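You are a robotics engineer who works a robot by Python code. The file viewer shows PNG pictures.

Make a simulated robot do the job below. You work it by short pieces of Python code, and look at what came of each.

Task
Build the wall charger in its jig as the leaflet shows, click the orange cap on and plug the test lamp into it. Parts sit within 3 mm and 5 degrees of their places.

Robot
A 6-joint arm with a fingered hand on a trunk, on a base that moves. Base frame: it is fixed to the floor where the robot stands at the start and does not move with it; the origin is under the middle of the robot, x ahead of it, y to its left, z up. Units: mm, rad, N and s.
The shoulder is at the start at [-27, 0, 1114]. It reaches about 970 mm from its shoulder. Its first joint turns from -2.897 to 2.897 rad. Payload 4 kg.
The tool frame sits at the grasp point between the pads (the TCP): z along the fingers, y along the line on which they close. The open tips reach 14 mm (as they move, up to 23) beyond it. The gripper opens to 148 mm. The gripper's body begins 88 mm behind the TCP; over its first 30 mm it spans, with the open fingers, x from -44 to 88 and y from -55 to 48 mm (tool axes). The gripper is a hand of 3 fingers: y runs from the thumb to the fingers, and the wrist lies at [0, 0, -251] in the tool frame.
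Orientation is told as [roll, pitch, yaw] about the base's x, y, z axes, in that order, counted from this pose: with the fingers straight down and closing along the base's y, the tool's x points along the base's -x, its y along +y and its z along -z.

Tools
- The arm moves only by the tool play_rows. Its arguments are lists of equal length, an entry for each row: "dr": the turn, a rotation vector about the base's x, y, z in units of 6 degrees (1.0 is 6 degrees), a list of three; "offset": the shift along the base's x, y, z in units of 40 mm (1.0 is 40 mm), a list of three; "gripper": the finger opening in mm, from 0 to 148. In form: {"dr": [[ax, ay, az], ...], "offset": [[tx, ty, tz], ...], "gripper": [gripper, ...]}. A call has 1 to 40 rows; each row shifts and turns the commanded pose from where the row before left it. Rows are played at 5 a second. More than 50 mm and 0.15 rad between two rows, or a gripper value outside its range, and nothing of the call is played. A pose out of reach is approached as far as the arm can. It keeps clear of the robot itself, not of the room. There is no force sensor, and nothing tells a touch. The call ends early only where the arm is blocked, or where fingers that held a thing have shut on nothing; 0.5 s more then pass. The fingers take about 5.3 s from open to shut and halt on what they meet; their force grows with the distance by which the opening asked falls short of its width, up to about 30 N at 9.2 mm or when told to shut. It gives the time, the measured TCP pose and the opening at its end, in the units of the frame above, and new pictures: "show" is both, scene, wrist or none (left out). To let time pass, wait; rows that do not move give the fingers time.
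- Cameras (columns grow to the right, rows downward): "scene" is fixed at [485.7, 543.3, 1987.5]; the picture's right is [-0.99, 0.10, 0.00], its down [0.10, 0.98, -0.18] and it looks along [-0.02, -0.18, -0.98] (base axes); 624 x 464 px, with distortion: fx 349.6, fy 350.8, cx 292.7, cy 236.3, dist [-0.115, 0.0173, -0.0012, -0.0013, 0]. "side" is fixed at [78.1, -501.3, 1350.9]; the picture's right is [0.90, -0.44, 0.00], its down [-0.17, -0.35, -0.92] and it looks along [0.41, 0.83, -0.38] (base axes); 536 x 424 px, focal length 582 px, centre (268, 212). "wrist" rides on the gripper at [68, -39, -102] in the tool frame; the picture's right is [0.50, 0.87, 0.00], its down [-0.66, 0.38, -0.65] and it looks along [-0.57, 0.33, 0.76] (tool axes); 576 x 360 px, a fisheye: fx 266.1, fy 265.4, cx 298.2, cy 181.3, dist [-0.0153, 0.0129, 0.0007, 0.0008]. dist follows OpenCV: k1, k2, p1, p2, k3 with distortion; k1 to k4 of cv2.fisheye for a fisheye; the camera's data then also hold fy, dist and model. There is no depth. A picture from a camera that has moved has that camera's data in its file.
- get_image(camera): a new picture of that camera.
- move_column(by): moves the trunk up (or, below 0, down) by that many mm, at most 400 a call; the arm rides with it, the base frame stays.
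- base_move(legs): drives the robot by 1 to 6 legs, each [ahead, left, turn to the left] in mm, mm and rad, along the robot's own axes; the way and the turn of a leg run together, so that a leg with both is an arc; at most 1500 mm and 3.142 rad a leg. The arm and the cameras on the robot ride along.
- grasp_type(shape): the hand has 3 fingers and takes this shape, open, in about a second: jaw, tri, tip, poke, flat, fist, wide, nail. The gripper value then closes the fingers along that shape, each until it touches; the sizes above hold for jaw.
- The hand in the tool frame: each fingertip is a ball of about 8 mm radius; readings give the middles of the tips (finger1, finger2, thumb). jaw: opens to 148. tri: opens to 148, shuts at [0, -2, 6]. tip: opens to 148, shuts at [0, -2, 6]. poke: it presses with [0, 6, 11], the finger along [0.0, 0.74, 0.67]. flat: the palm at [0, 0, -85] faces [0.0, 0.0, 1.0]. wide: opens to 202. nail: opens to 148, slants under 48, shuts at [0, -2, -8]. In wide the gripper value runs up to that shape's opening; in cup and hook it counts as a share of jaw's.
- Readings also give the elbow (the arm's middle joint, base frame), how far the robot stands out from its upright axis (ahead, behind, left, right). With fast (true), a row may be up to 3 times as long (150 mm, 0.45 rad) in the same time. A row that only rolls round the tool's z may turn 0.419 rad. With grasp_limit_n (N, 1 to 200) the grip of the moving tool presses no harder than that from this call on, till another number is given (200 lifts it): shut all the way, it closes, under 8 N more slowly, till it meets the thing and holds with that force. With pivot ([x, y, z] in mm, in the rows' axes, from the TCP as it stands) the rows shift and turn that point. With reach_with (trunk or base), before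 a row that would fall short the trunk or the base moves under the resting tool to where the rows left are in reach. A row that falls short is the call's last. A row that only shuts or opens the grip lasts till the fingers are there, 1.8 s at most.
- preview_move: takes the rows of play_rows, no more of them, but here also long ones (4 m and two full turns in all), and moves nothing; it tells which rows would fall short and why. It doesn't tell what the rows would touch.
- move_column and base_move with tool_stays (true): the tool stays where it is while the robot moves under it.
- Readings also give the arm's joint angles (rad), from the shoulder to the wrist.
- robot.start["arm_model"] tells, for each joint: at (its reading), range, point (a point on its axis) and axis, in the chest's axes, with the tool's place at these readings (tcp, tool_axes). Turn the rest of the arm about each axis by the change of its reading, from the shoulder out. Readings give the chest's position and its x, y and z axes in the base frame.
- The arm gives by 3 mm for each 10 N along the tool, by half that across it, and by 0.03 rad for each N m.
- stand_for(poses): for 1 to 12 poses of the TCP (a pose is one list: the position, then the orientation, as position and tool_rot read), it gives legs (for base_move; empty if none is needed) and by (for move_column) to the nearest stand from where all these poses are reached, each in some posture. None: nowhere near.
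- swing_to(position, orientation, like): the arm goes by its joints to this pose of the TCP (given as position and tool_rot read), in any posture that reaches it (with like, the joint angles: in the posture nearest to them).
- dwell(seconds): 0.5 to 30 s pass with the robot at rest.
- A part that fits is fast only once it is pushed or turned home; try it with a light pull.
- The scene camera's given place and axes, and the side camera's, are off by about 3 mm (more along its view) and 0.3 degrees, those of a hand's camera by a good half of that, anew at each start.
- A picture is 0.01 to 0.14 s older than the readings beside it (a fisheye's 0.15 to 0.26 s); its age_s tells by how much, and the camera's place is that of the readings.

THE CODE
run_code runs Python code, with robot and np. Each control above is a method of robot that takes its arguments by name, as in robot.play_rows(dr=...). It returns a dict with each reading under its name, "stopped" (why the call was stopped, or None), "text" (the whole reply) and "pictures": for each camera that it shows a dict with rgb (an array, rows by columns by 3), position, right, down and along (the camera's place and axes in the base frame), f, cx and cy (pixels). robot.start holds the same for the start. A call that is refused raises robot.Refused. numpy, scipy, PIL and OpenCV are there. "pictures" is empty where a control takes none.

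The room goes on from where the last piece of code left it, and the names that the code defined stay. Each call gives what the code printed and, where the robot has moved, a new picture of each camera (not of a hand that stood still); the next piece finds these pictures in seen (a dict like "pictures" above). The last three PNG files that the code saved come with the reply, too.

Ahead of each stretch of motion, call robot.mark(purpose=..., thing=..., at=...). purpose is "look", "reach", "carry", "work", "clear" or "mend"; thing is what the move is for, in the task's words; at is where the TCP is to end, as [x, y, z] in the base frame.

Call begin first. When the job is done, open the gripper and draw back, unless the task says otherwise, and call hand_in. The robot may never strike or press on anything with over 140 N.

Request:
begin()

```text
The code runs in /workdir/runs/start0.
time: 0.0
position: [383.7, -151.5, 1117.0]
tool_rot: [-0.001, 0.0, 0.0]
finger_gap: 147.9
shape: jaw
fingertips: [[71.6, 41.4, 6.3], [-70.6, 40.9, 6.3], [0.0, -82.0, 5.5]]
joint angles: [0.387, 0.056, 0.0, 1.806, 0.059, 1.148, -1.979]
elbow: [77.8, -22.3, 1471.5]
trunk travel left (down, up): [-264.0, 52.0]
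robot x, y, heading: [-2.9, 0.6, 0.002]
stands out: [466.0, 285.0, 348.0, 260.0]
chest position: [-56.4, -0.5, 1117.5]
chest axes: [[0.9898, 0.0, -0.1427], [0.0, 1.0, 0.0], [0.1427, 0.0, 0.9898]]
at 0 s; pictures: scene, wrist, side
```

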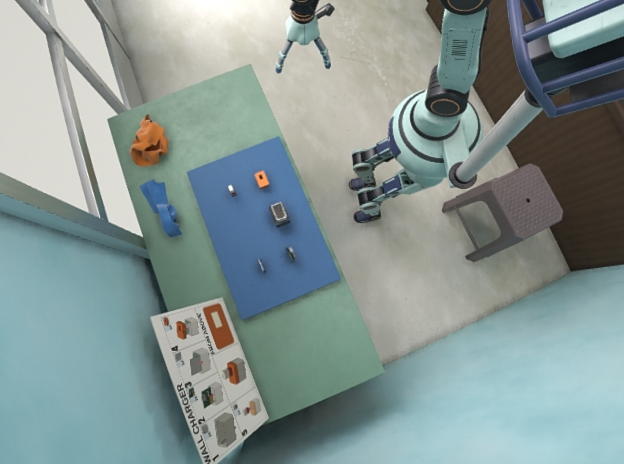

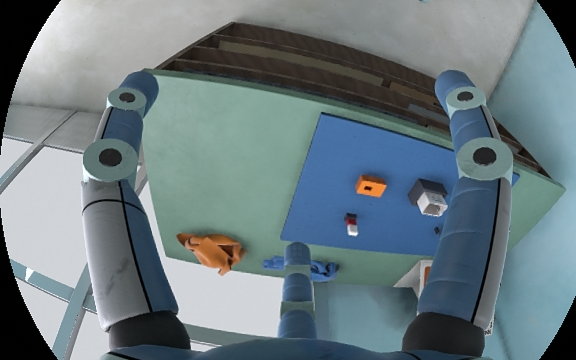

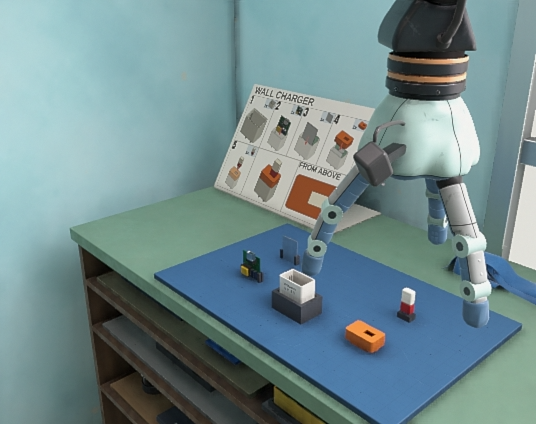

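```python
from PIL import Image
import cv2
print(robot.start.keys())
P=robot.start['pictures']
for k,v in P.items():
    print(k,{a:(b if a!='rgb' else b.shape) for a,b in v.items()})
def crop(rgb,box,s,name):
    im=Image.fromarray(rgb).crop(box); im=im.resize((im.width*s,im.height*s),Image.LANCZOS); im.save(name)
crop(P['side']['rgb'],(205,75,385,235),6,'a.png')
crop(P['side']['rgb'],(225,220,435,365),6,'b.png')
im=Image.fromarray(P['scene']['rgb']).crop((140,285,280,464)).resize((140*6,179*6),Image.LANCZOS).rotate(-110,expand=True,resample=Image.BICUBIC); im.save('c.png')
print(robot.start['arm_model'])
```

```text
dict_keys(['stopped', 'text', 'time', 'position', 'tool_rot', 'finger_gap', 'shape', 'fingertips', 'joint angles', 'elbow', 'trunk travel left (down, up)', 'robot x, y, heading', 'stands out', 'chest position', 'chest axes', 'pictures', 'arm_model'])
scene {'position': array([ 485.7,  543.3, 1987.5]), 'right': array([-0.9946,  0.1035,  0.    ]), 'down': array([ 0.1017,  0.9778, -0.1833]), 'along': array([-0.019 , -0.1823, -0.9831]), 'f': 349.6, 'cx': 292.7, 'cy': 236.3, 'fy': 350.8, 'dist': array([-0.115 ,  0.0173, -0.0012, -0.0013,  0.    ]), 'model': 'radial', 'age_s': 0.032, 'rgb': (464, 624, 3)}
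wrist {'position': array([ 315.6, -189.8, 1216.8]), 'right': array([-0.4998,  0.8661, -0.0014]), 'down': array([0.6548, 0.3789, 0.6539]), 'along': array([ 0.5669,  0.3259, -0.7566]), 'f': 266.1, 'cx': 298.2, 'cy': 181.3, 'fy': 265.4, 'dist': array([-0.0153,  0.0129,  0.0007,  0.0008]), 'model': 'fisheye', 'age_s': 0.181, 'rgb': (360, 576, 3)}
side {'position': array([  78.1, -501.3, 1350.9]), 'right': array([ 0.8983, -0.4394,  0.    ]), 'down': array([-0.1691, -0.3458, -0.923 ]), 'along': array([ 0.4056,  0.8291, -0.3849]), 'f': 582.5, 'cx': 268.0, 'cy': 212.0, 'age_s': 0.021, 'rgb': (424, 536, 3)}
{'at': [0.38764, 0.05498, 0.0, 1.80642, 0.05934, 1.14773, -1.9792], 'range': [[-2.86234, 2.86234], [-1.46608, 2.05949], [0.0, 0.0], [0.03491, 2.56563], [-2.86234, 2.86234], [-2.00713, 2.00713], [-3.00197, 3.00197]], 'point': [[30.0, 0.0, -167.5], [30.0, 0.0, 0.0], [35.7, -2.3, 112.1], [84.2, -22.1, 371.7], [192.4, -66.3, 376.5], [400.8, -151.4, 309.1], [410.9, -151.4, 239.9]], 'axis': [[0.0, 0.0, -1.0], [0.3779, 0.9258, 0.0], [0.0, 0.0, 0.0], [0.3779, 0.9258, 0.0], [0.887, -0.3621, -0.2866], [0.393, 0.9178, 0.0568], [0.143, 0.0, -0.9897]], 'slides': [False, False, False, False, False, False, False], 'tcp': [436.7, -151.4, 61.0], 'tool_axes': [[-0.9897, 0.0, -0.143], [0.0, 1.0, 0.0], [0.143, 0.0, -0.9897]]}
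at 0 s; pictures: a.png, b.png, c.png
```

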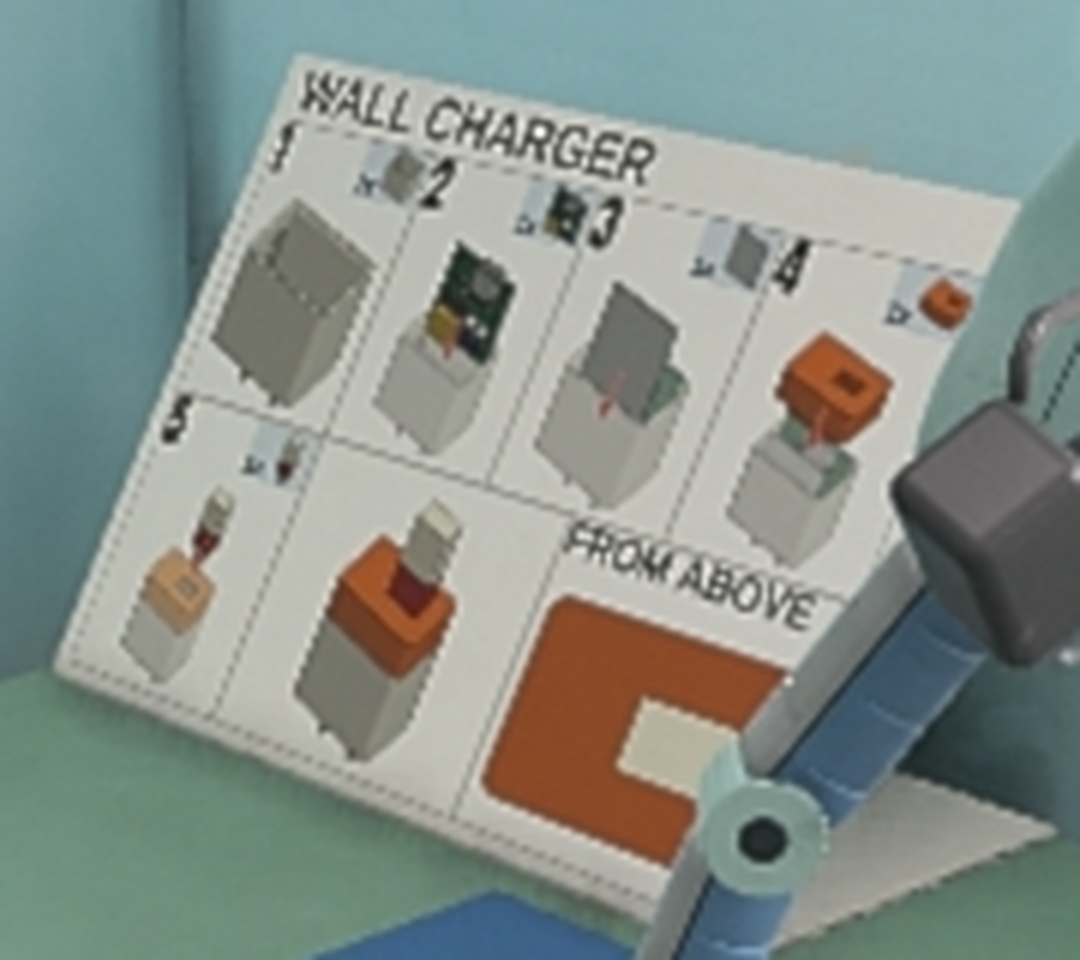

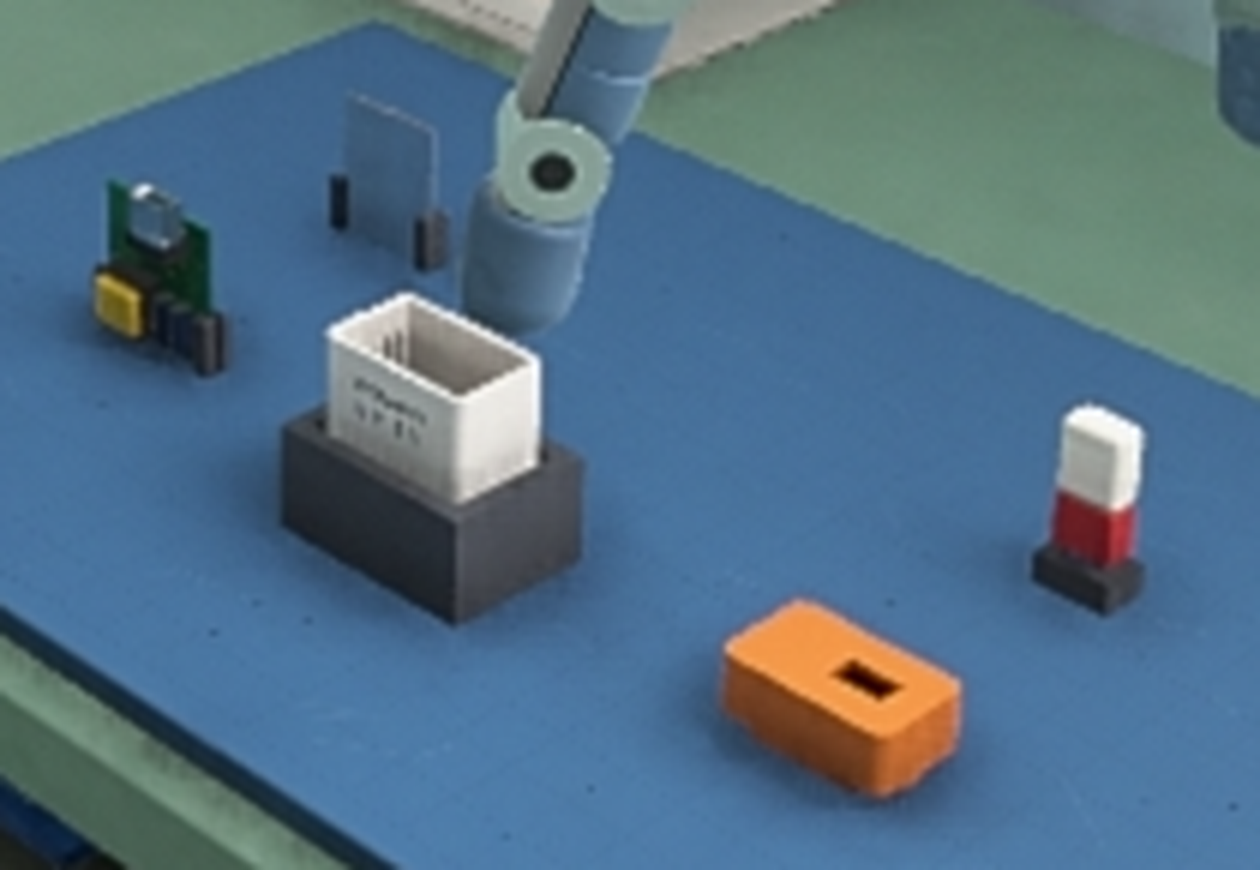

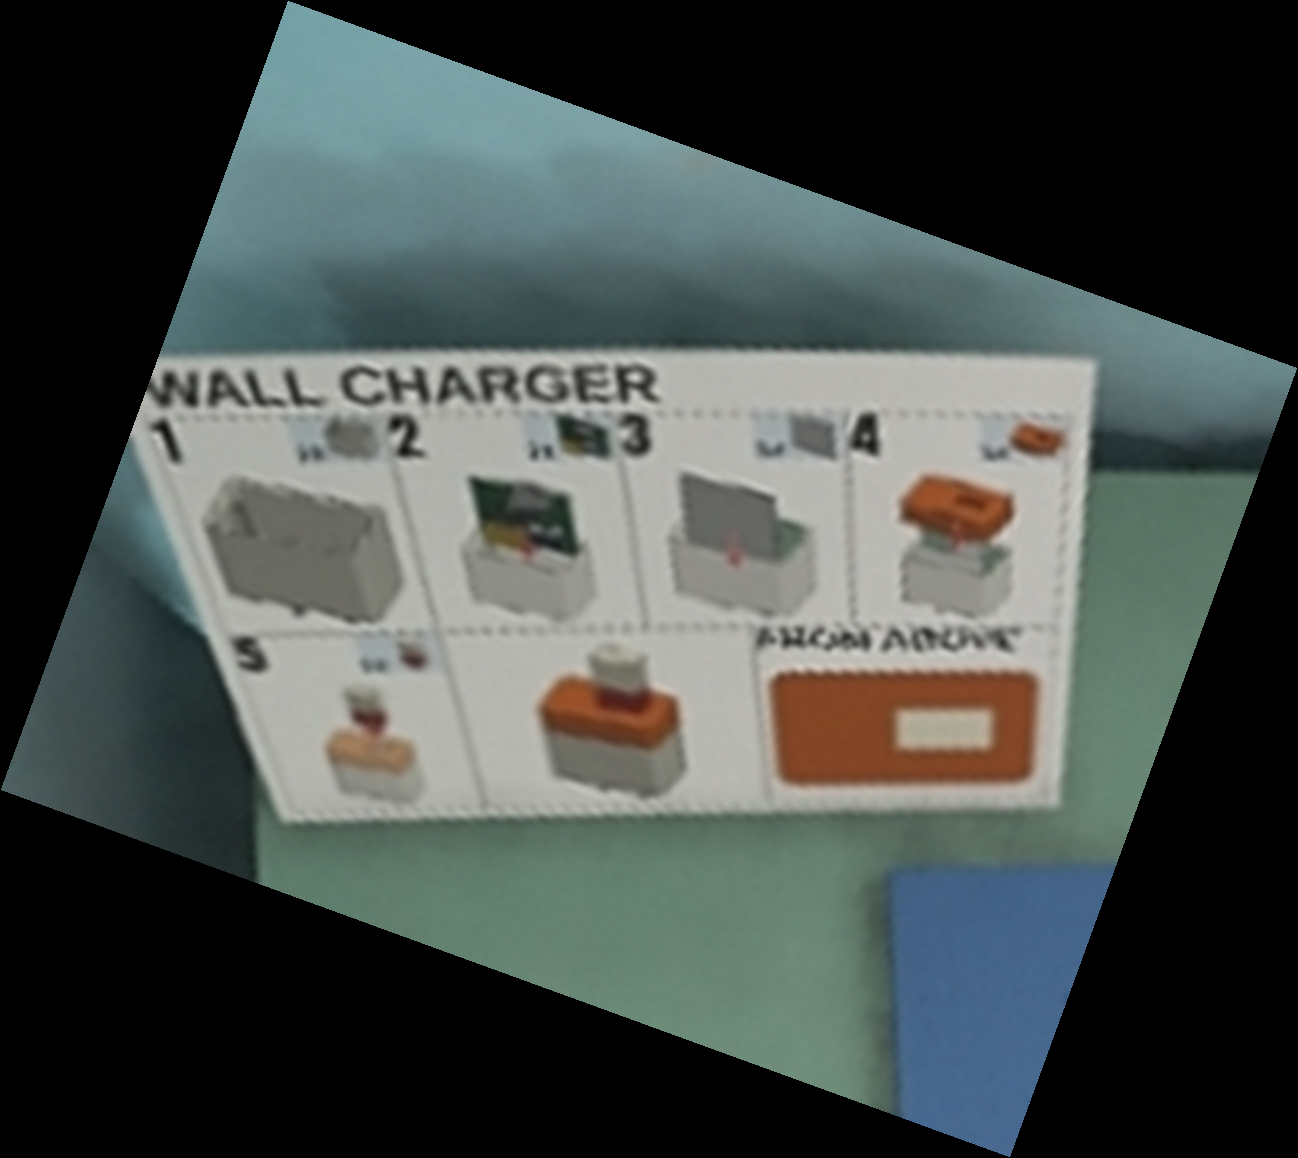

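```python
import time
from scipy.spatial.transform import Rotation as Rot
from scipy.optimize import least_squares
def avg(cam,n=8):
    L=[]
    for i in range(n):
        r=robot.get_image(camera=cam); p=r['pictures'][cam]; L.append(p['rgb'].astype(float))
    p=dict(p); p['rgb']=np.clip(np.mean(L,0)+.5,0,255).astype(np.uint8); p['sd']=np.std(L,0).mean(); p['r']={k:v for k,v in r.items() if k not in('pictures',)}
    return p
def Rcam(c):
    R=np.array([c['right'],c['down'],c['along']],float)
    u,s,vt=np.linalg.svd(R); return u@vt
def proj(c,X):
    X=np.atleast_2d(np.array(X,float)); Y=(X-c['position'])@Rcam(c).T
    x=Y[:,0]/Y[:,2]; y=Y[:,1]/Y[:,2]; m=c.get('model')
    if m=='radial':
        k1,k2,p1,p2,k3=c['dist']; r2=x*x+y*y; g=1+k1*r2+k2*r2**2+k3*r2**3
        x,y=x*g+2*p1*x*y+p2*(r2+2*x*x), y*g+p1*(r2+2*y*y)+2*p2*x*y
    elif m=='fisheye':
        r=np.hypot(Y[:,0],Y[:,1]); th=np.arctan2(r,Y[:,2]); k=c['dist']; td=th*(1+k[0]*th**2+k[1]*th**4+k[2]*th**6+k[3]*th**8)
        x=Y[:,0]/r*td; y=Y[:,1]/r*td
    return np.c_[c['f']*x+c['cx'],c.get('fy',c['f'])*y+c['cy']]
def ray(c,uv):
    K=np.array([[c['f'],0,c['cx']],[0,c.get('fy',c['f']),c['cy']],[0,0,1.]]); m=c.get('model')
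    p=np.array(uv,float).reshape(1,1,2)
    if m=='radial': q=cv2.undistortPointsIter(p,K,np.array(c['dist']),None,None,(3,100,1e-9))[0,0]
    elif m=='fisheye': q=cv2.fisheye.undistortPoints(p,K,np.array(c['dist']))[0,0]
    else: q=np.array([(uv[0]-c['cx'])/c['f'],(uv[1]-c['cy'])/c['f']])
    d=np.array([q[0],q[1],1])@Rcam(c); return d/np.linalg.norm(d)
def atz(c,uv,z):
    d=ray(c,uv); return c['position']+d*(z-c['position'][2])/d[2]
def tri(obs):
    A=np.zeros((3,3));b=np.zeros(3)
    for c,uv in obs:
        d=ray(c,uv);M=np.eye(3)-np.outer(d,d);A+=M;b+=M@c['position']
    X=np.linalg.solve(A,b); return X,[np.round(proj(c,X)[0]-uv,1) for c,uv in obs]
from PIL import ImageDraw
def zoom(c,box,s,name,pts=None,lines=None,gamma=1.0,grid=10):
    rgb=c['rgb']
    if gamma!=1: rgb=(255*(rgb/255.)**gamma).astype(np.uint8)
    im=Image.fromarray(rgb).crop(box); im=im.resize((im.width*s,im.height*s),Image.BICUBIC)
    d=ImageDraw.Draw(im)
    T=lambda u,v:((u-box[0]+.5)*s,(v-box[1]+.5)*s)
    if grid:
        for u in range(-(-box[0]//grid)*grid,box[2],grid):
            x=T(u,0)[0]; d.line([(x,0),(x,8)],fill='yellow'); d.text((x+2,8),str(u),fill='yellow')
        for v in range(-(-box[1]//grid)*grid,box[3],grid):
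            y=T(0,v)[1]; d.line([(0,y),(8,y)],fill='yellow'); d.text((10,y-4),str(v),fill='yellow')
    if pts is not None:
        for u,v in proj(c,pts):
            x,y=T(u,v); d.ellipse([x-2,y-2,x+2,y+2],fill='red')
    if lines is not None:
        for a,b in lines:
            q=proj(c,np.linspace(a,b,8)); d.line([T(*p) for p in q],fill=(255,0,255),width=1)
    im.save(name)
S0=avg('scene'); D0=avg('side'); W0=avg('wrist')
print(S0['sd'],D0['sd'],W0['sd'],S0['r']['time'])
zoom(S0,(215,160,315,285),9,'a.png')
zoom(D0,(230,225,335,330),11,'b.png')
zoom(W0,(335,160,465,250),9,'c.png')
```

```text
Traceback (most recent call last):
  File "code2", line 58, in <module>
    print(S0['sd'],D0['sd'],W0['sd'],S0['r']['time'])
                                     ~~~~~~~^^^^^^^^
KeyError: 'time'
at 0 s; pictures: none, as the robot has not moved
```

```python
print(S0['sd'],D0['sd'],W0['sd'],S0['r'])
zoom(S0,(215,160,315,285),9,'a.png')
zoom(D0,(230,225,335,330),11,'b.png')
zoom(W0,(335,160,465,250),9,'c.png')
```

```text
0.7168855615350689 0.6907853272293062 6.058265282502296 {'stopped': None, 'text': 'taken', 'taken': ''}
at 0 s; pictures: a.png, b.png, c.png
```

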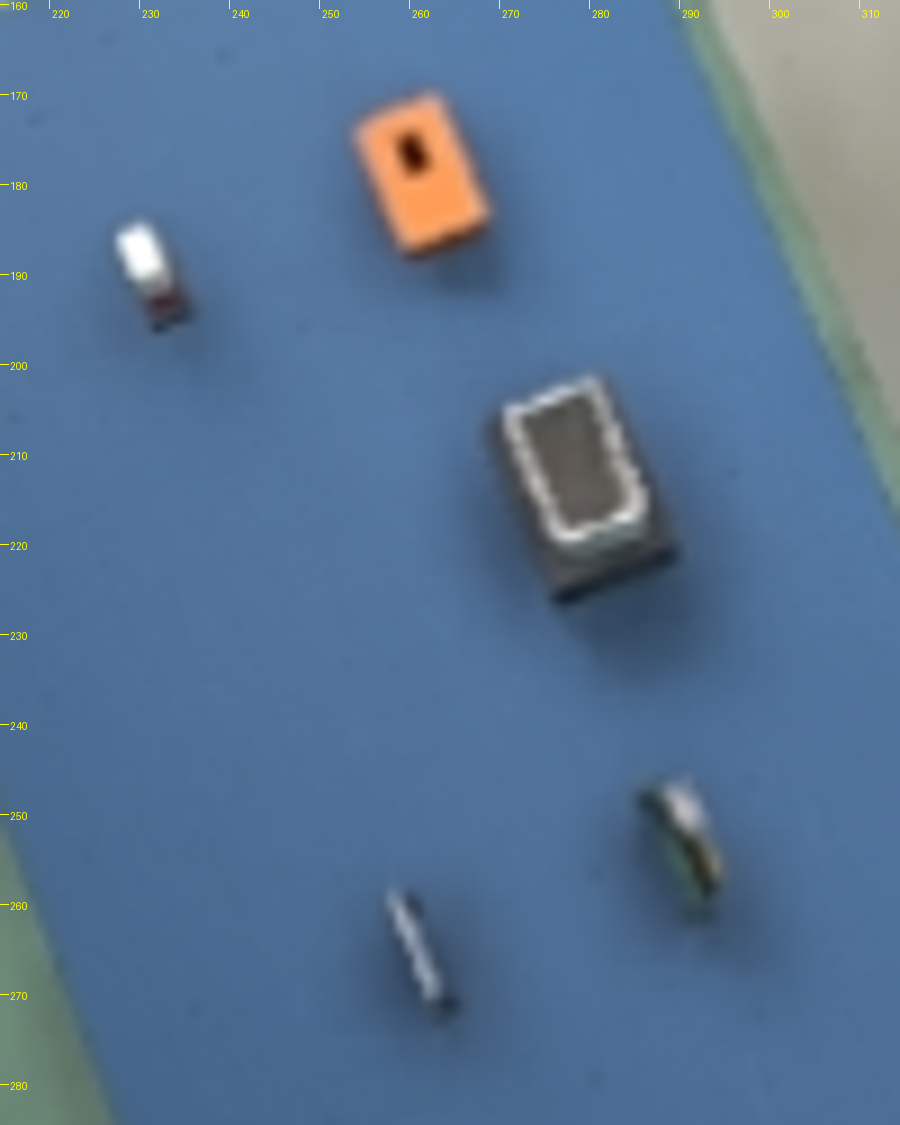

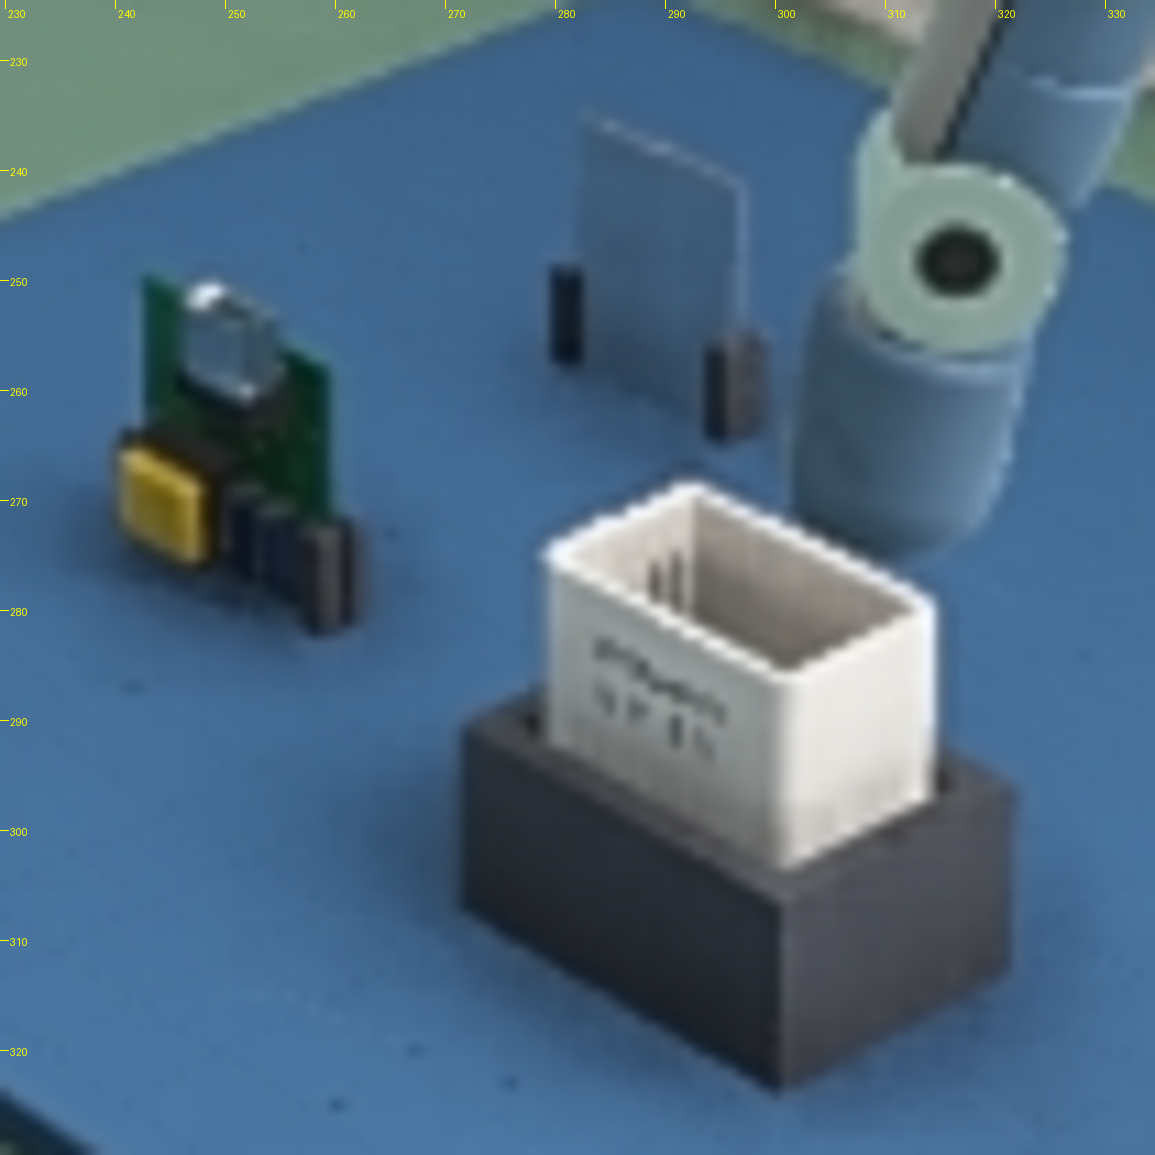

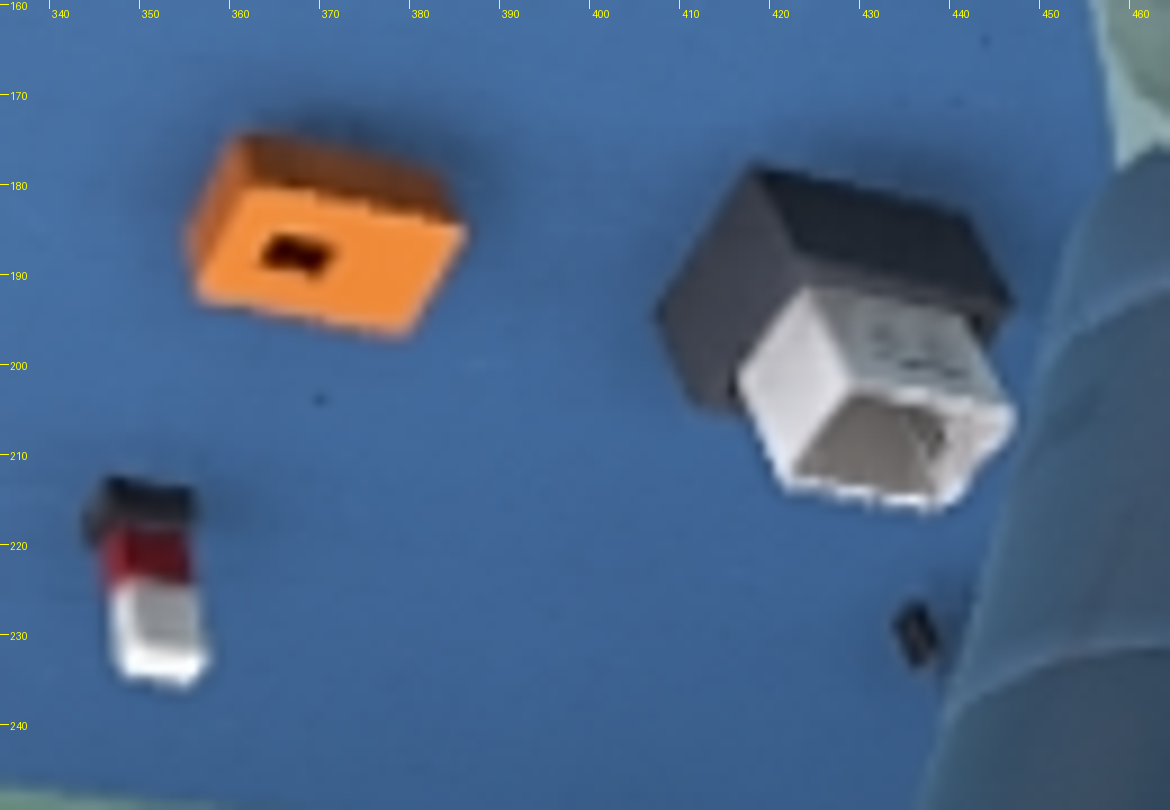

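```python
zoom(D0,(335,278,430,362),12,'a.png')
def z2(box,s,x,y): return (box[0]+x/s-.5,box[1]+y/s-.5)
bs=(215,160);bd=(230,225);bw=(335,160)
s=lambda x,y:(S0,z2(bs,9,x,y)); d=lambda x,y:(D0,z2(bd,11,x,y)); w=lambda x,y:(W0,z2(bw,9,x,y))
np.set_printoptions(precision=2,suppress=True,linewidth=150)
print('housing near-right',tri([s(597,376),d(787,682),w(848,385)]))
print('housing near-left',tri([s(648,516),d(541,553),w(1019,408)]))
print('housing far-left',tri([s(558,546),d(692,480),w(945,512)]))
print('housing far-right',tri([s(502,408),d(940,602),w(783,488)]))
for n,a,b in [('mat nl',(342,279),(154,274)),('mat fl',(241,319),(287,223)),('mat fr',(187,172),(522,325))]:
    print(n,tri([(S0,a),(D0,b)]))
print('plate tl',tri([s(436,1003),d(585,118)]),tri([s(393,890),d(745,182)]))
print('board',tri([s(700,895),d(143,273)]),tri([s(655,790),d(331,368)]))
zoom(D0,(212,82,375,230),7,'b.png',grid=0)
```

```text
housing near-right (array([490.2 , 216.22, 873.85]), [array([0.3, 0. ]), array([0.8, 1. ]), array([0.5, 0.7])])
housing near-left (array([475.95, 270.03, 871.33]), [array([0.5, 0. ]), array([0.2, 1.5]), array([-0. ,  1.4])])
housing far-left (array([508.68, 278.93, 873.15]), [array([0.8, 0.2]), array([1. , 0.8]), array([-0.1,  1. ])])
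housing far-right (array([523.24, 226.33, 874.89]), [array([1.1, 0.3]), array([1.3, 0.5]), array([-0.4,  1. ])])
mat nl (array([314.42, 486.45, 808.05]), [array([-0.5, -0.1]), array([-1., -0.])])
mat fl (array([660.02, 584.22, 810.36]), [array([0.5, 0.2]), array([ 0.8, -0.1])])
mat fr (array([817.93,  50.67, 805.18]), [array([0., 0.]), array([ 0., -0.])])
plate tl (array([570.66, 437.2 , 858.71]), [array([0.2, 0.1]), array([ 0.3, -0. ])]) (array([581.73, 395.69, 861.37]), [array([0.4, 0.1]), array([ 0.6, -0.1])])
board (array([471.47, 408.94, 861.4 ]), [array([0.5, 0.1]), array([ 0.9, -0.1])]) (array([485.65, 368.1 , 858.56]), [array([-0.1, -0. ]), array([-0.2,  0. ])])
at 0 s; pictures: a.png, b.png
```

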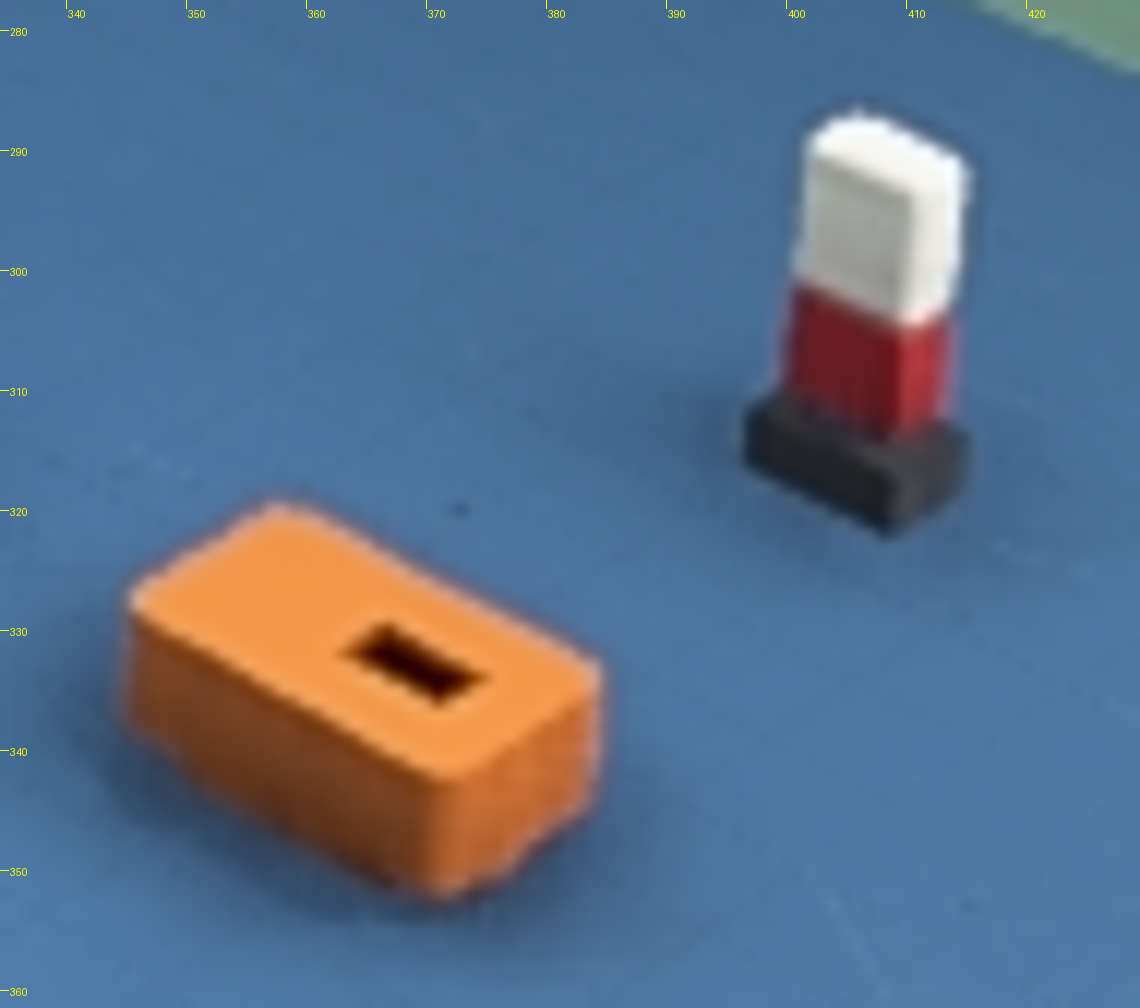

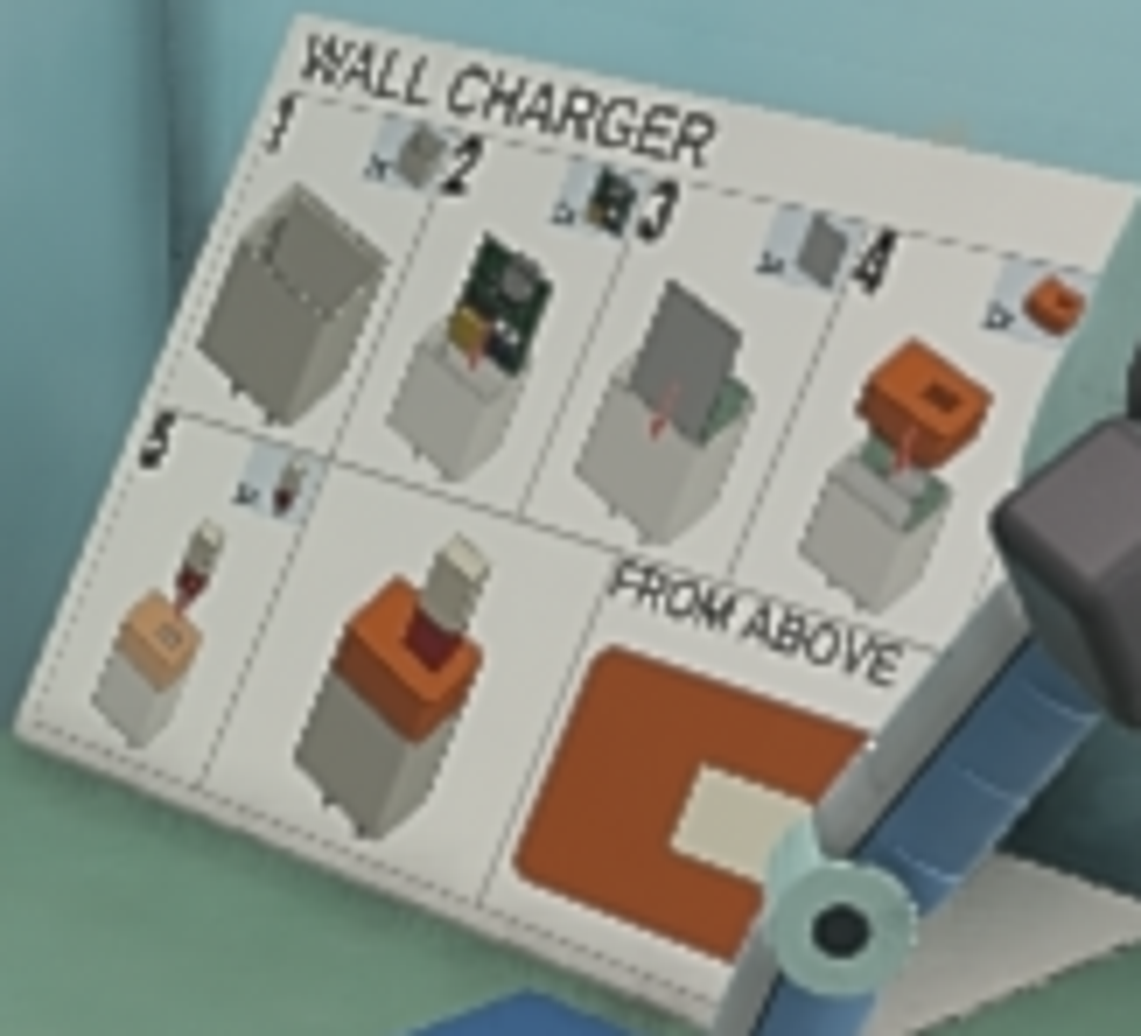

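```python
d2=lambda x,y:(D0,z2((335,278),12,x,y))
print('cap hole',tri([s(412,152),d2(413,665),w(297,256)]))
print('lamp top',tri([s(140,250),d2(888,152),w(162,662)]))
for n,o in [('nr',[s(439,91),d2(443,785),w(243,184)]),('nl',[s(492,217),d2(122,600),w(470,229)]),('fl',[s(405,260),d2(283,496),w(406,340)]),('fr',[s(353,127),d2(610,672),w(193,298)])]:
    print('cap',n,tri(o))
yaw=np.radians(16-90)
poses=[[478,388,862,0,0,yaw],[478,388,950,0,0,yaw],[576,416,860,0,0,yaw],[576,416,950,0,0,yaw],[500,248,880,0,0,yaw],[500,248,980,0,0,yaw],[550,130,825,0,0,yaw],[655,170,860,0,0,yaw],[655,170,970,0,0,yaw]]
r=robot.stand_for(poses=poses); print(r)
for uv in [(251,64),(384,372),(107,118)]: print(atz(S0,uv,803))
for uv in [(349,185),(354,217),(352,155)]: print(atz(S0,uv,50),atz(S0,uv,400))
zoom(S0,(300,60,520,260),5,'a.png',grid=20)
```

```text
cap hole (array([551.54, 107.65, 832.22]), [array([0.7, 0.1]), array([1.5, 1.3]), array([0.5, 1.2])])
lamp top (array([655.4 , 146.06, 860.81]), [array([0.6, 0.2]), array([1.6, 1.3]), array([0.7, 1. ])])
cap nr (array([539.69,  83.55, 832.7 ]), [array([0.5, 0. ]), array([1.9, 1.4]), array([1.1, 0.9])])
cap nl (array([524.32, 136.73, 832.82]), [array([ 0.3, -0. ]), array([0.5, 1.1]), array([0.3, 1. ])])
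cap fl (array([559.25, 149.73, 830.72]), [array([ 0.3, -0. ]), array([0.9, 1.3]), array([0.7, 1. ])])
cap fr (array([573.49,  95.04, 832.23]), [array([0.7, 0.1]), array([1.7, 1.3]), array([0.6, 1.2])])
{'stopped': None, 'text': 'legs: [[150.0, 0.0, 0.0]]\nby: 0.0', 'legs': [[150.0, 0.0, 0.0]], 'by': 0.0, 'pictures': {}}
[ 554.02 -373.02  803.  ]
[209.94 806.47 803.  ]
[1127.08 -210.09  803.  ]
[ 90.41 -83.41  50.  ] [161.82  29.81 400.  ]
[ 87.84 109.06  50.  ] [159.72 187.5  400.  ]
[  46.34 -267.06   50.  ] [ 125.71 -120.67  400.  ]
at 0 s; pictures: scene, wrist, side, a.png
```

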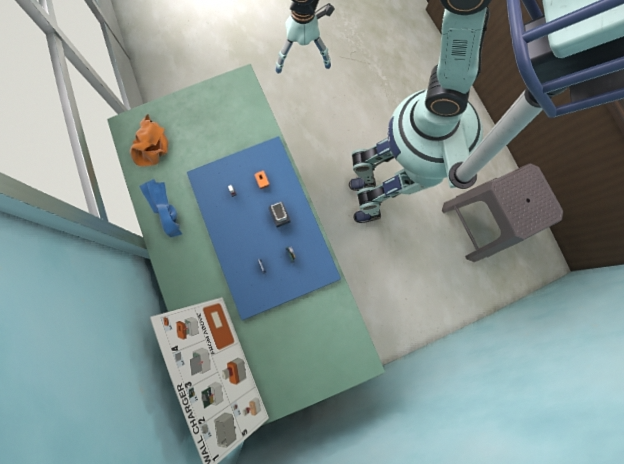

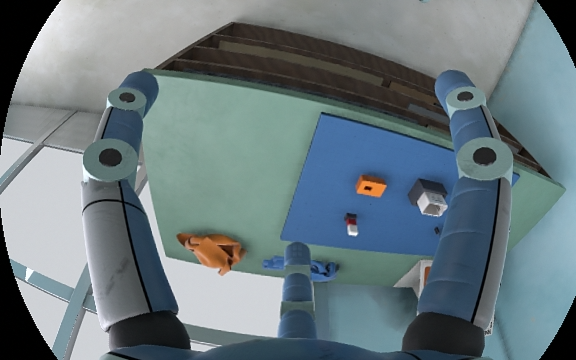

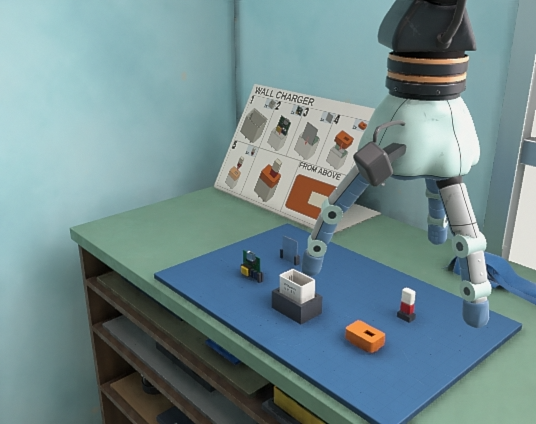

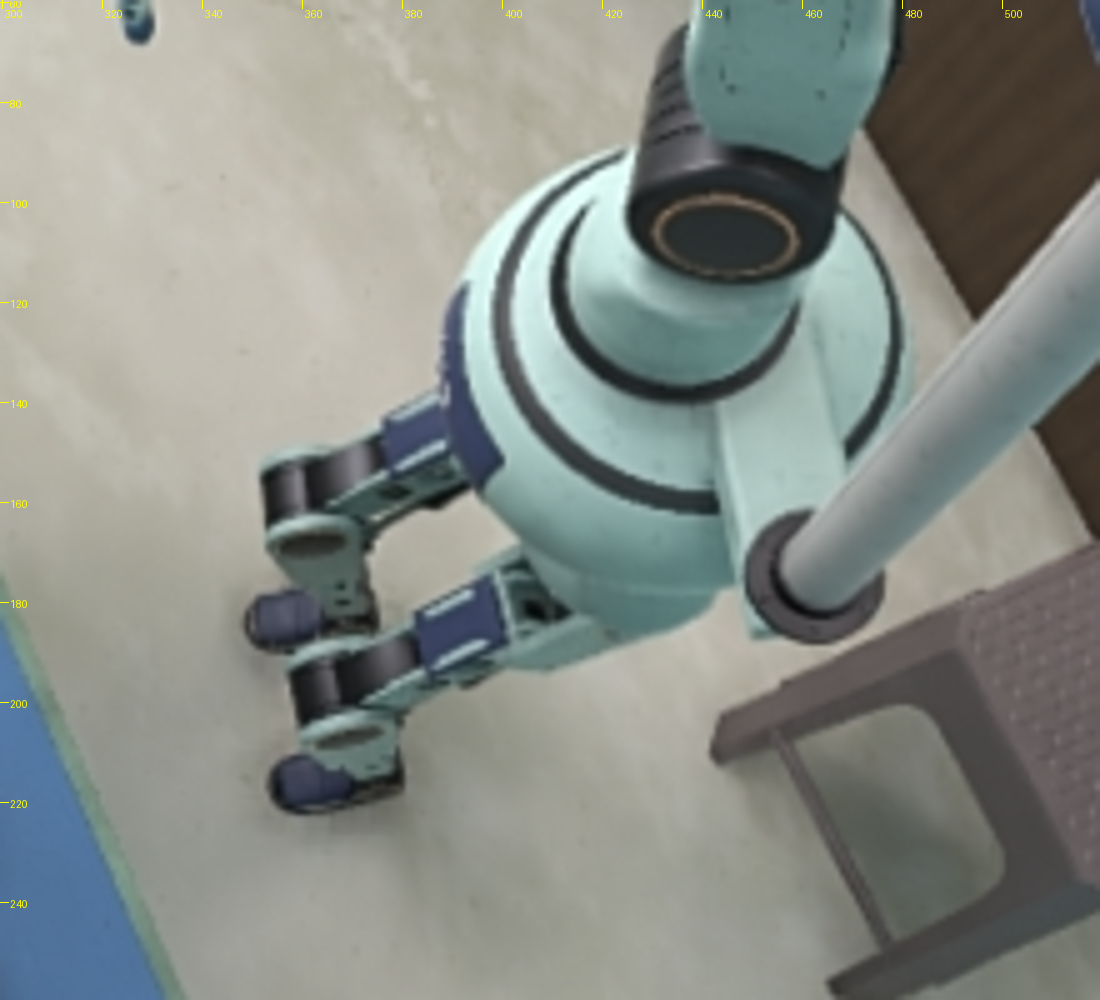

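```python
robot.mark(purpose="reach",thing="circuit board",at=[478,388,862])
r=robot.base_move(legs=[[150,0,0]]); print(r['text']); last=r
```

```text
time: 1.7
position: [538.1, -152.9, 1116.2]
tool_rot: [-0.001, 0.0, -0.002]
finger_gap: 147.9
shape: jaw
fingertips: [[71.6, 41.4, 6.3], [-70.6, 40.9, 6.3], [0.0, -82.0, 5.5]]
joint angles: [0.387, 0.056, 0.0, 1.806, 0.059, 1.148, -1.979]
elbow: [231.0, -22.0, 1472.3]
trunk travel left (down, up): [-264.0, 52.0]
robot x, y, heading: [154.9, 0.9, -0.001]
stands out: [467.0, 285.0, 348.0, 260.0]
chest position: [96.9, -1.0, 1118.2]
chest axes: [[0.9897, -0.0022, -0.1432], [0.0022, 1.0, 0.0], [0.1432, -0.0003, 0.9897]]
at 2 s; pictures: scene, wrist, side
```

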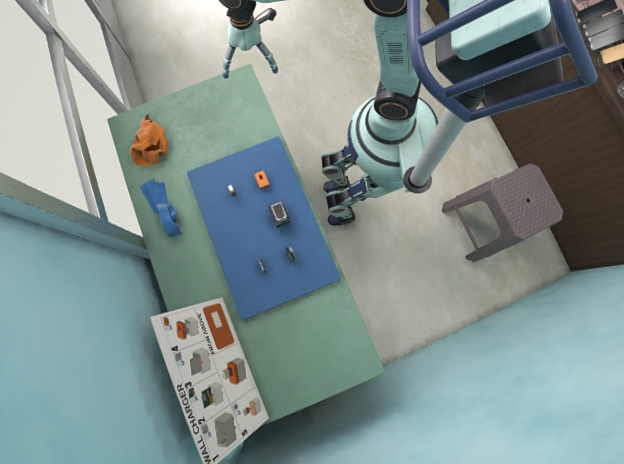

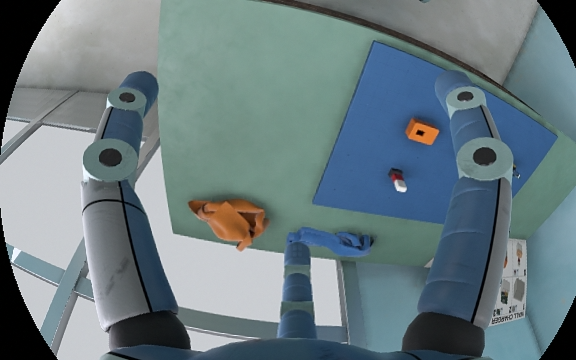

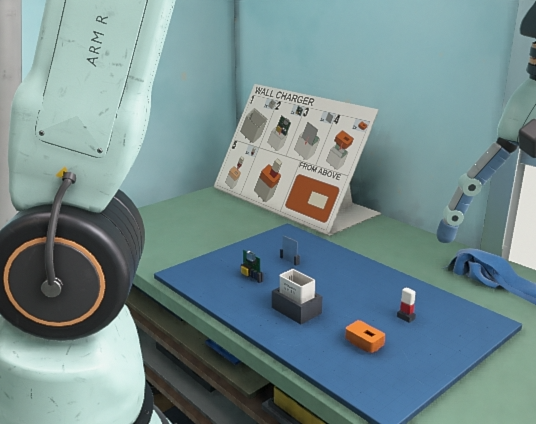

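```python
D1=avg('side',6); S1=avg('scene',4); W1=avg('wrist',8)
src=np.float32([[254,83.7],[378.5,108.7],[330,234],[213.5,186.5]]); dst=np.float32([[0,0],[1400,0],[1400,990],[0,990]])
H=cv2.getPerspectiveTransform(src,dst)
Image.fromarray(cv2.warpPerspective(D1['rgb'],H,(1400,990),flags=cv2.INTER_CUBIC)).save('a.png')
print({k:v for k,v in W1.items() if k not in('rgb',)})
```

```text
{'position': array([ 469.4, -191.2, 1218.2]), 'right': array([-0.5 ,  0.87,  0.  ]), 'down': array([0.66, 0.38, 0.65]), 'along': array([ 0.57,  0.32, -0.76]), 'f': 266.1, 'cx': 298.2, 'cy': 181.3, 'fy': 265.4, 'dist': array([-0.02,  0.01,  0.  ,  0.  ]), 'model': 'fisheye', 'age_s': 0.189, 'sd': np.float64(4.867146942974403), 'r': {'stopped': None, 'text': 'taken', 'taken': ''}}
at 2 s; pictures: a.png
```

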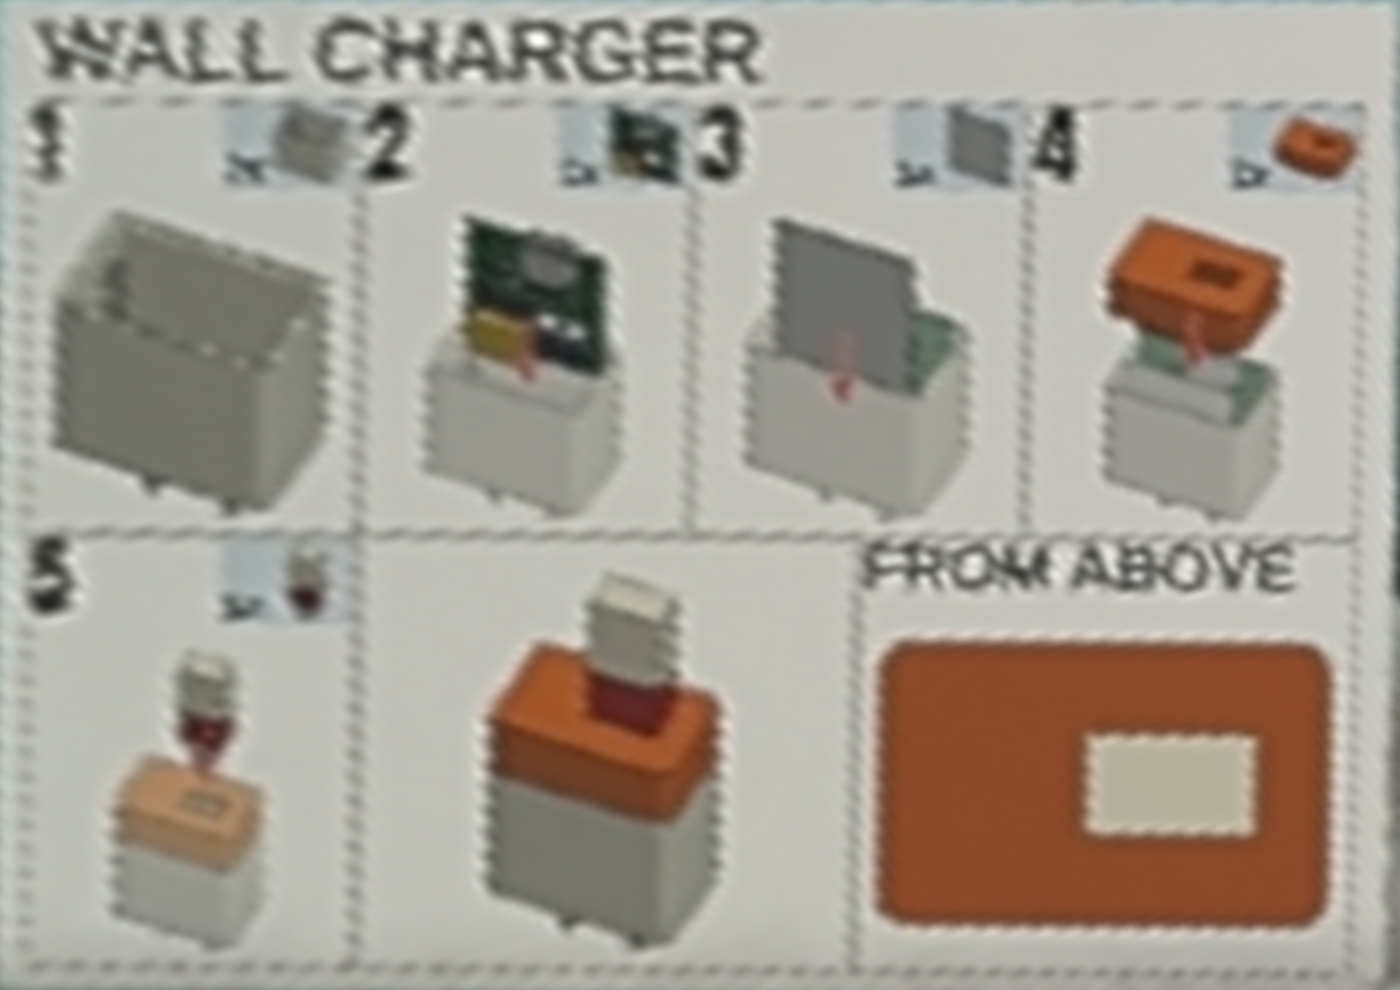

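```python
TH=np.radians(16.0)
A=np.array([np.cos(TH),np.sin(TH),0]);B=np.array([-np.sin(TH),np.cos(TH),0]);Z=np.array([0,0,1.])
R0=np.diag([-1.,1,-1])
cmd={'p':np.array([537.7,-152.6,1116.4]),'R':Rot.identity(),'g':148.}
LOG=[]
def rows_for(pts,Rend=None,g=None,step=30.,n=None,ease=True,gspan=(0,1),rspan=(0,1)):
    P=np.vstack([cmd['p']]+[np.array(p,float) for p in pts])
    if len(P)>2:
        for _ in range(3):
            Q=[P[0]]
            for i in range(len(P)-1):
                if i>0: Q.append(.75*P[i]+.25*P[i+1])
                if i<len(P)-2: Q.append(.25*P[i]+.75*P[i+1])
            Q.append(P[-1]);P=np.array(Q)
    s=np.r_[0,np.cumsum(np.linalg.norm(np.diff(P,axis=0),axis=1))]; L=s[-1]
    rv=np.zeros(3) if Rend is None else (Rend*cmd['R'].inv()).as_rotvec()
    if n is None: n=int(max(1,np.ceil(L/step),np.ceil(np.linalg.norm(rv)/0.09/(rspan[1]-rspan[0]))))
    t=np.linspace(0,1,n+1); u=(0.25*t+0.75*(3*t*t-2*t**3)) if ease else t
    X=np.c_[[np.interp(u*L,s,P[:,k]) for k in range(3)]].T if L>0 else np.repeat(P[:1],n+1,0)
    ur=np.clip((u-rspan[0])/(rspan[1]-rspan[0]),0,1)
    g=cmd['g'] if g is None else g
    G=cmd['g']+(g-cmd['g'])*np.clip((t[1:]-gspan[0])/(gspan[1]-gspan[0]),0,1)
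    rows=dict(dr=(np.outer(np.diff(ur),rv)/np.radians(6)).tolist(),offset=(np.diff(X,axis=0)/40).tolist(),gripper=[float(x) for x in G])
    return rows,dict(p=P[-1].copy(),R=cmd['R'] if Rend is None else Rend,g=float(g))
def play(rows,new,**kw):
    global last
    r=robot.play_rows(**rows,**kw); last=r; cmd.update(new)
    LOG.append((dict(cmd),{k:v for k,v in r.items() if k!='pictures'}))
    print('t',r['time'],'stopped',r['stopped'],'cmd',cmd['p'],'meas-cmd',np.array(r['position'])-cmd['p'],'rot',r['tool_rot'],'cmdrot',np.round(cmd['R'].as_euler('xyz'),3).tolist(),'gap',r['finger_gap'],'tips',r['fingertips'])
    return r
def go(pts,Rend=None,g=None,kw={},**k):
    rows,new=rows_for(pts,Rend,g,**k); return play(rows,new,**kw)
RY=Rot.from_euler('z',TH-np.pi/2)
H0=np.array([499.5,248,873.])
p1=H0-35*B+25*A; p1[2]=920
rows,new=rows_for([[540,90,960],p1],RY,90)
print(len(rows['dr']),robot.preview_move(**rows)['text'])
robot.mark(purpose="reach",thing="circuit board",at=[478,388,862])
play(rows,new)
def shot(n=10):
    c=avg('wrist',n); c['cmd']=dict(cmd); c['meas']={k:v for k,v in last.items() if k not in('pictures','text')}; return c
W2=shot()
print(W2['position'],last['text'])
zoom(W2,(200,0,400,150),6,'a.png')
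```

```text
15 every row is in reach
fingertips at the last pose, as now bent (base frame): [[552.0, 301.0, 914.0], [591.0, 164.0, 914.0], [453.0, 199.0, 914.0]]
t 5.2 stopped None cmd [533.18 221.25 920.  ] meas-cmd [-0.48 -1.15 -2.2 ] rot [-0.001, 0.002, -1.295] cmdrot [0.0, 0.0, -1.292] gap 90.0 tips [[45.9, 25.7, 5.9], [-44.6, 25.6, 5.9], [-0.2, -52.3, 6.0]]
[ 477.3  276.3 1021.8] time: 5.2
position: [532.7, 220.1, 917.8]
tool_rot: [-0.001, 0.002, -1.295]
finger_gap: 90.0
shape: jaw
fingertips: [[45.9, 25.7, 5.9], [-44.6, 25.6, 5.9], [-0.2, -52.3, 6.0]]
joint angles: [-0.513, 0.398, 0.0, 1.955, -0.113, 0.665, 0.319]
elbow: [329.0, 89.5, 1418.5]
joints allow a turn about the tool's z of: [2.618, -3.316]
trunk travel left (down, up): [-264.0, 52.0]
robot x, y, heading: [155.4, 0.9, -0.001]
stands out: [442.0, 285.0, 348.0, 260.0]
chest position: [96.7, -1.1, 1118.1]
chest axes: [[0.9898, -0.0022, -0.1427], [0.0022, 1.0, 0.0], [0.1427, -0.0003, 0.9898]]
at 5 s; pictures: scene, wrist, side, a.png
```

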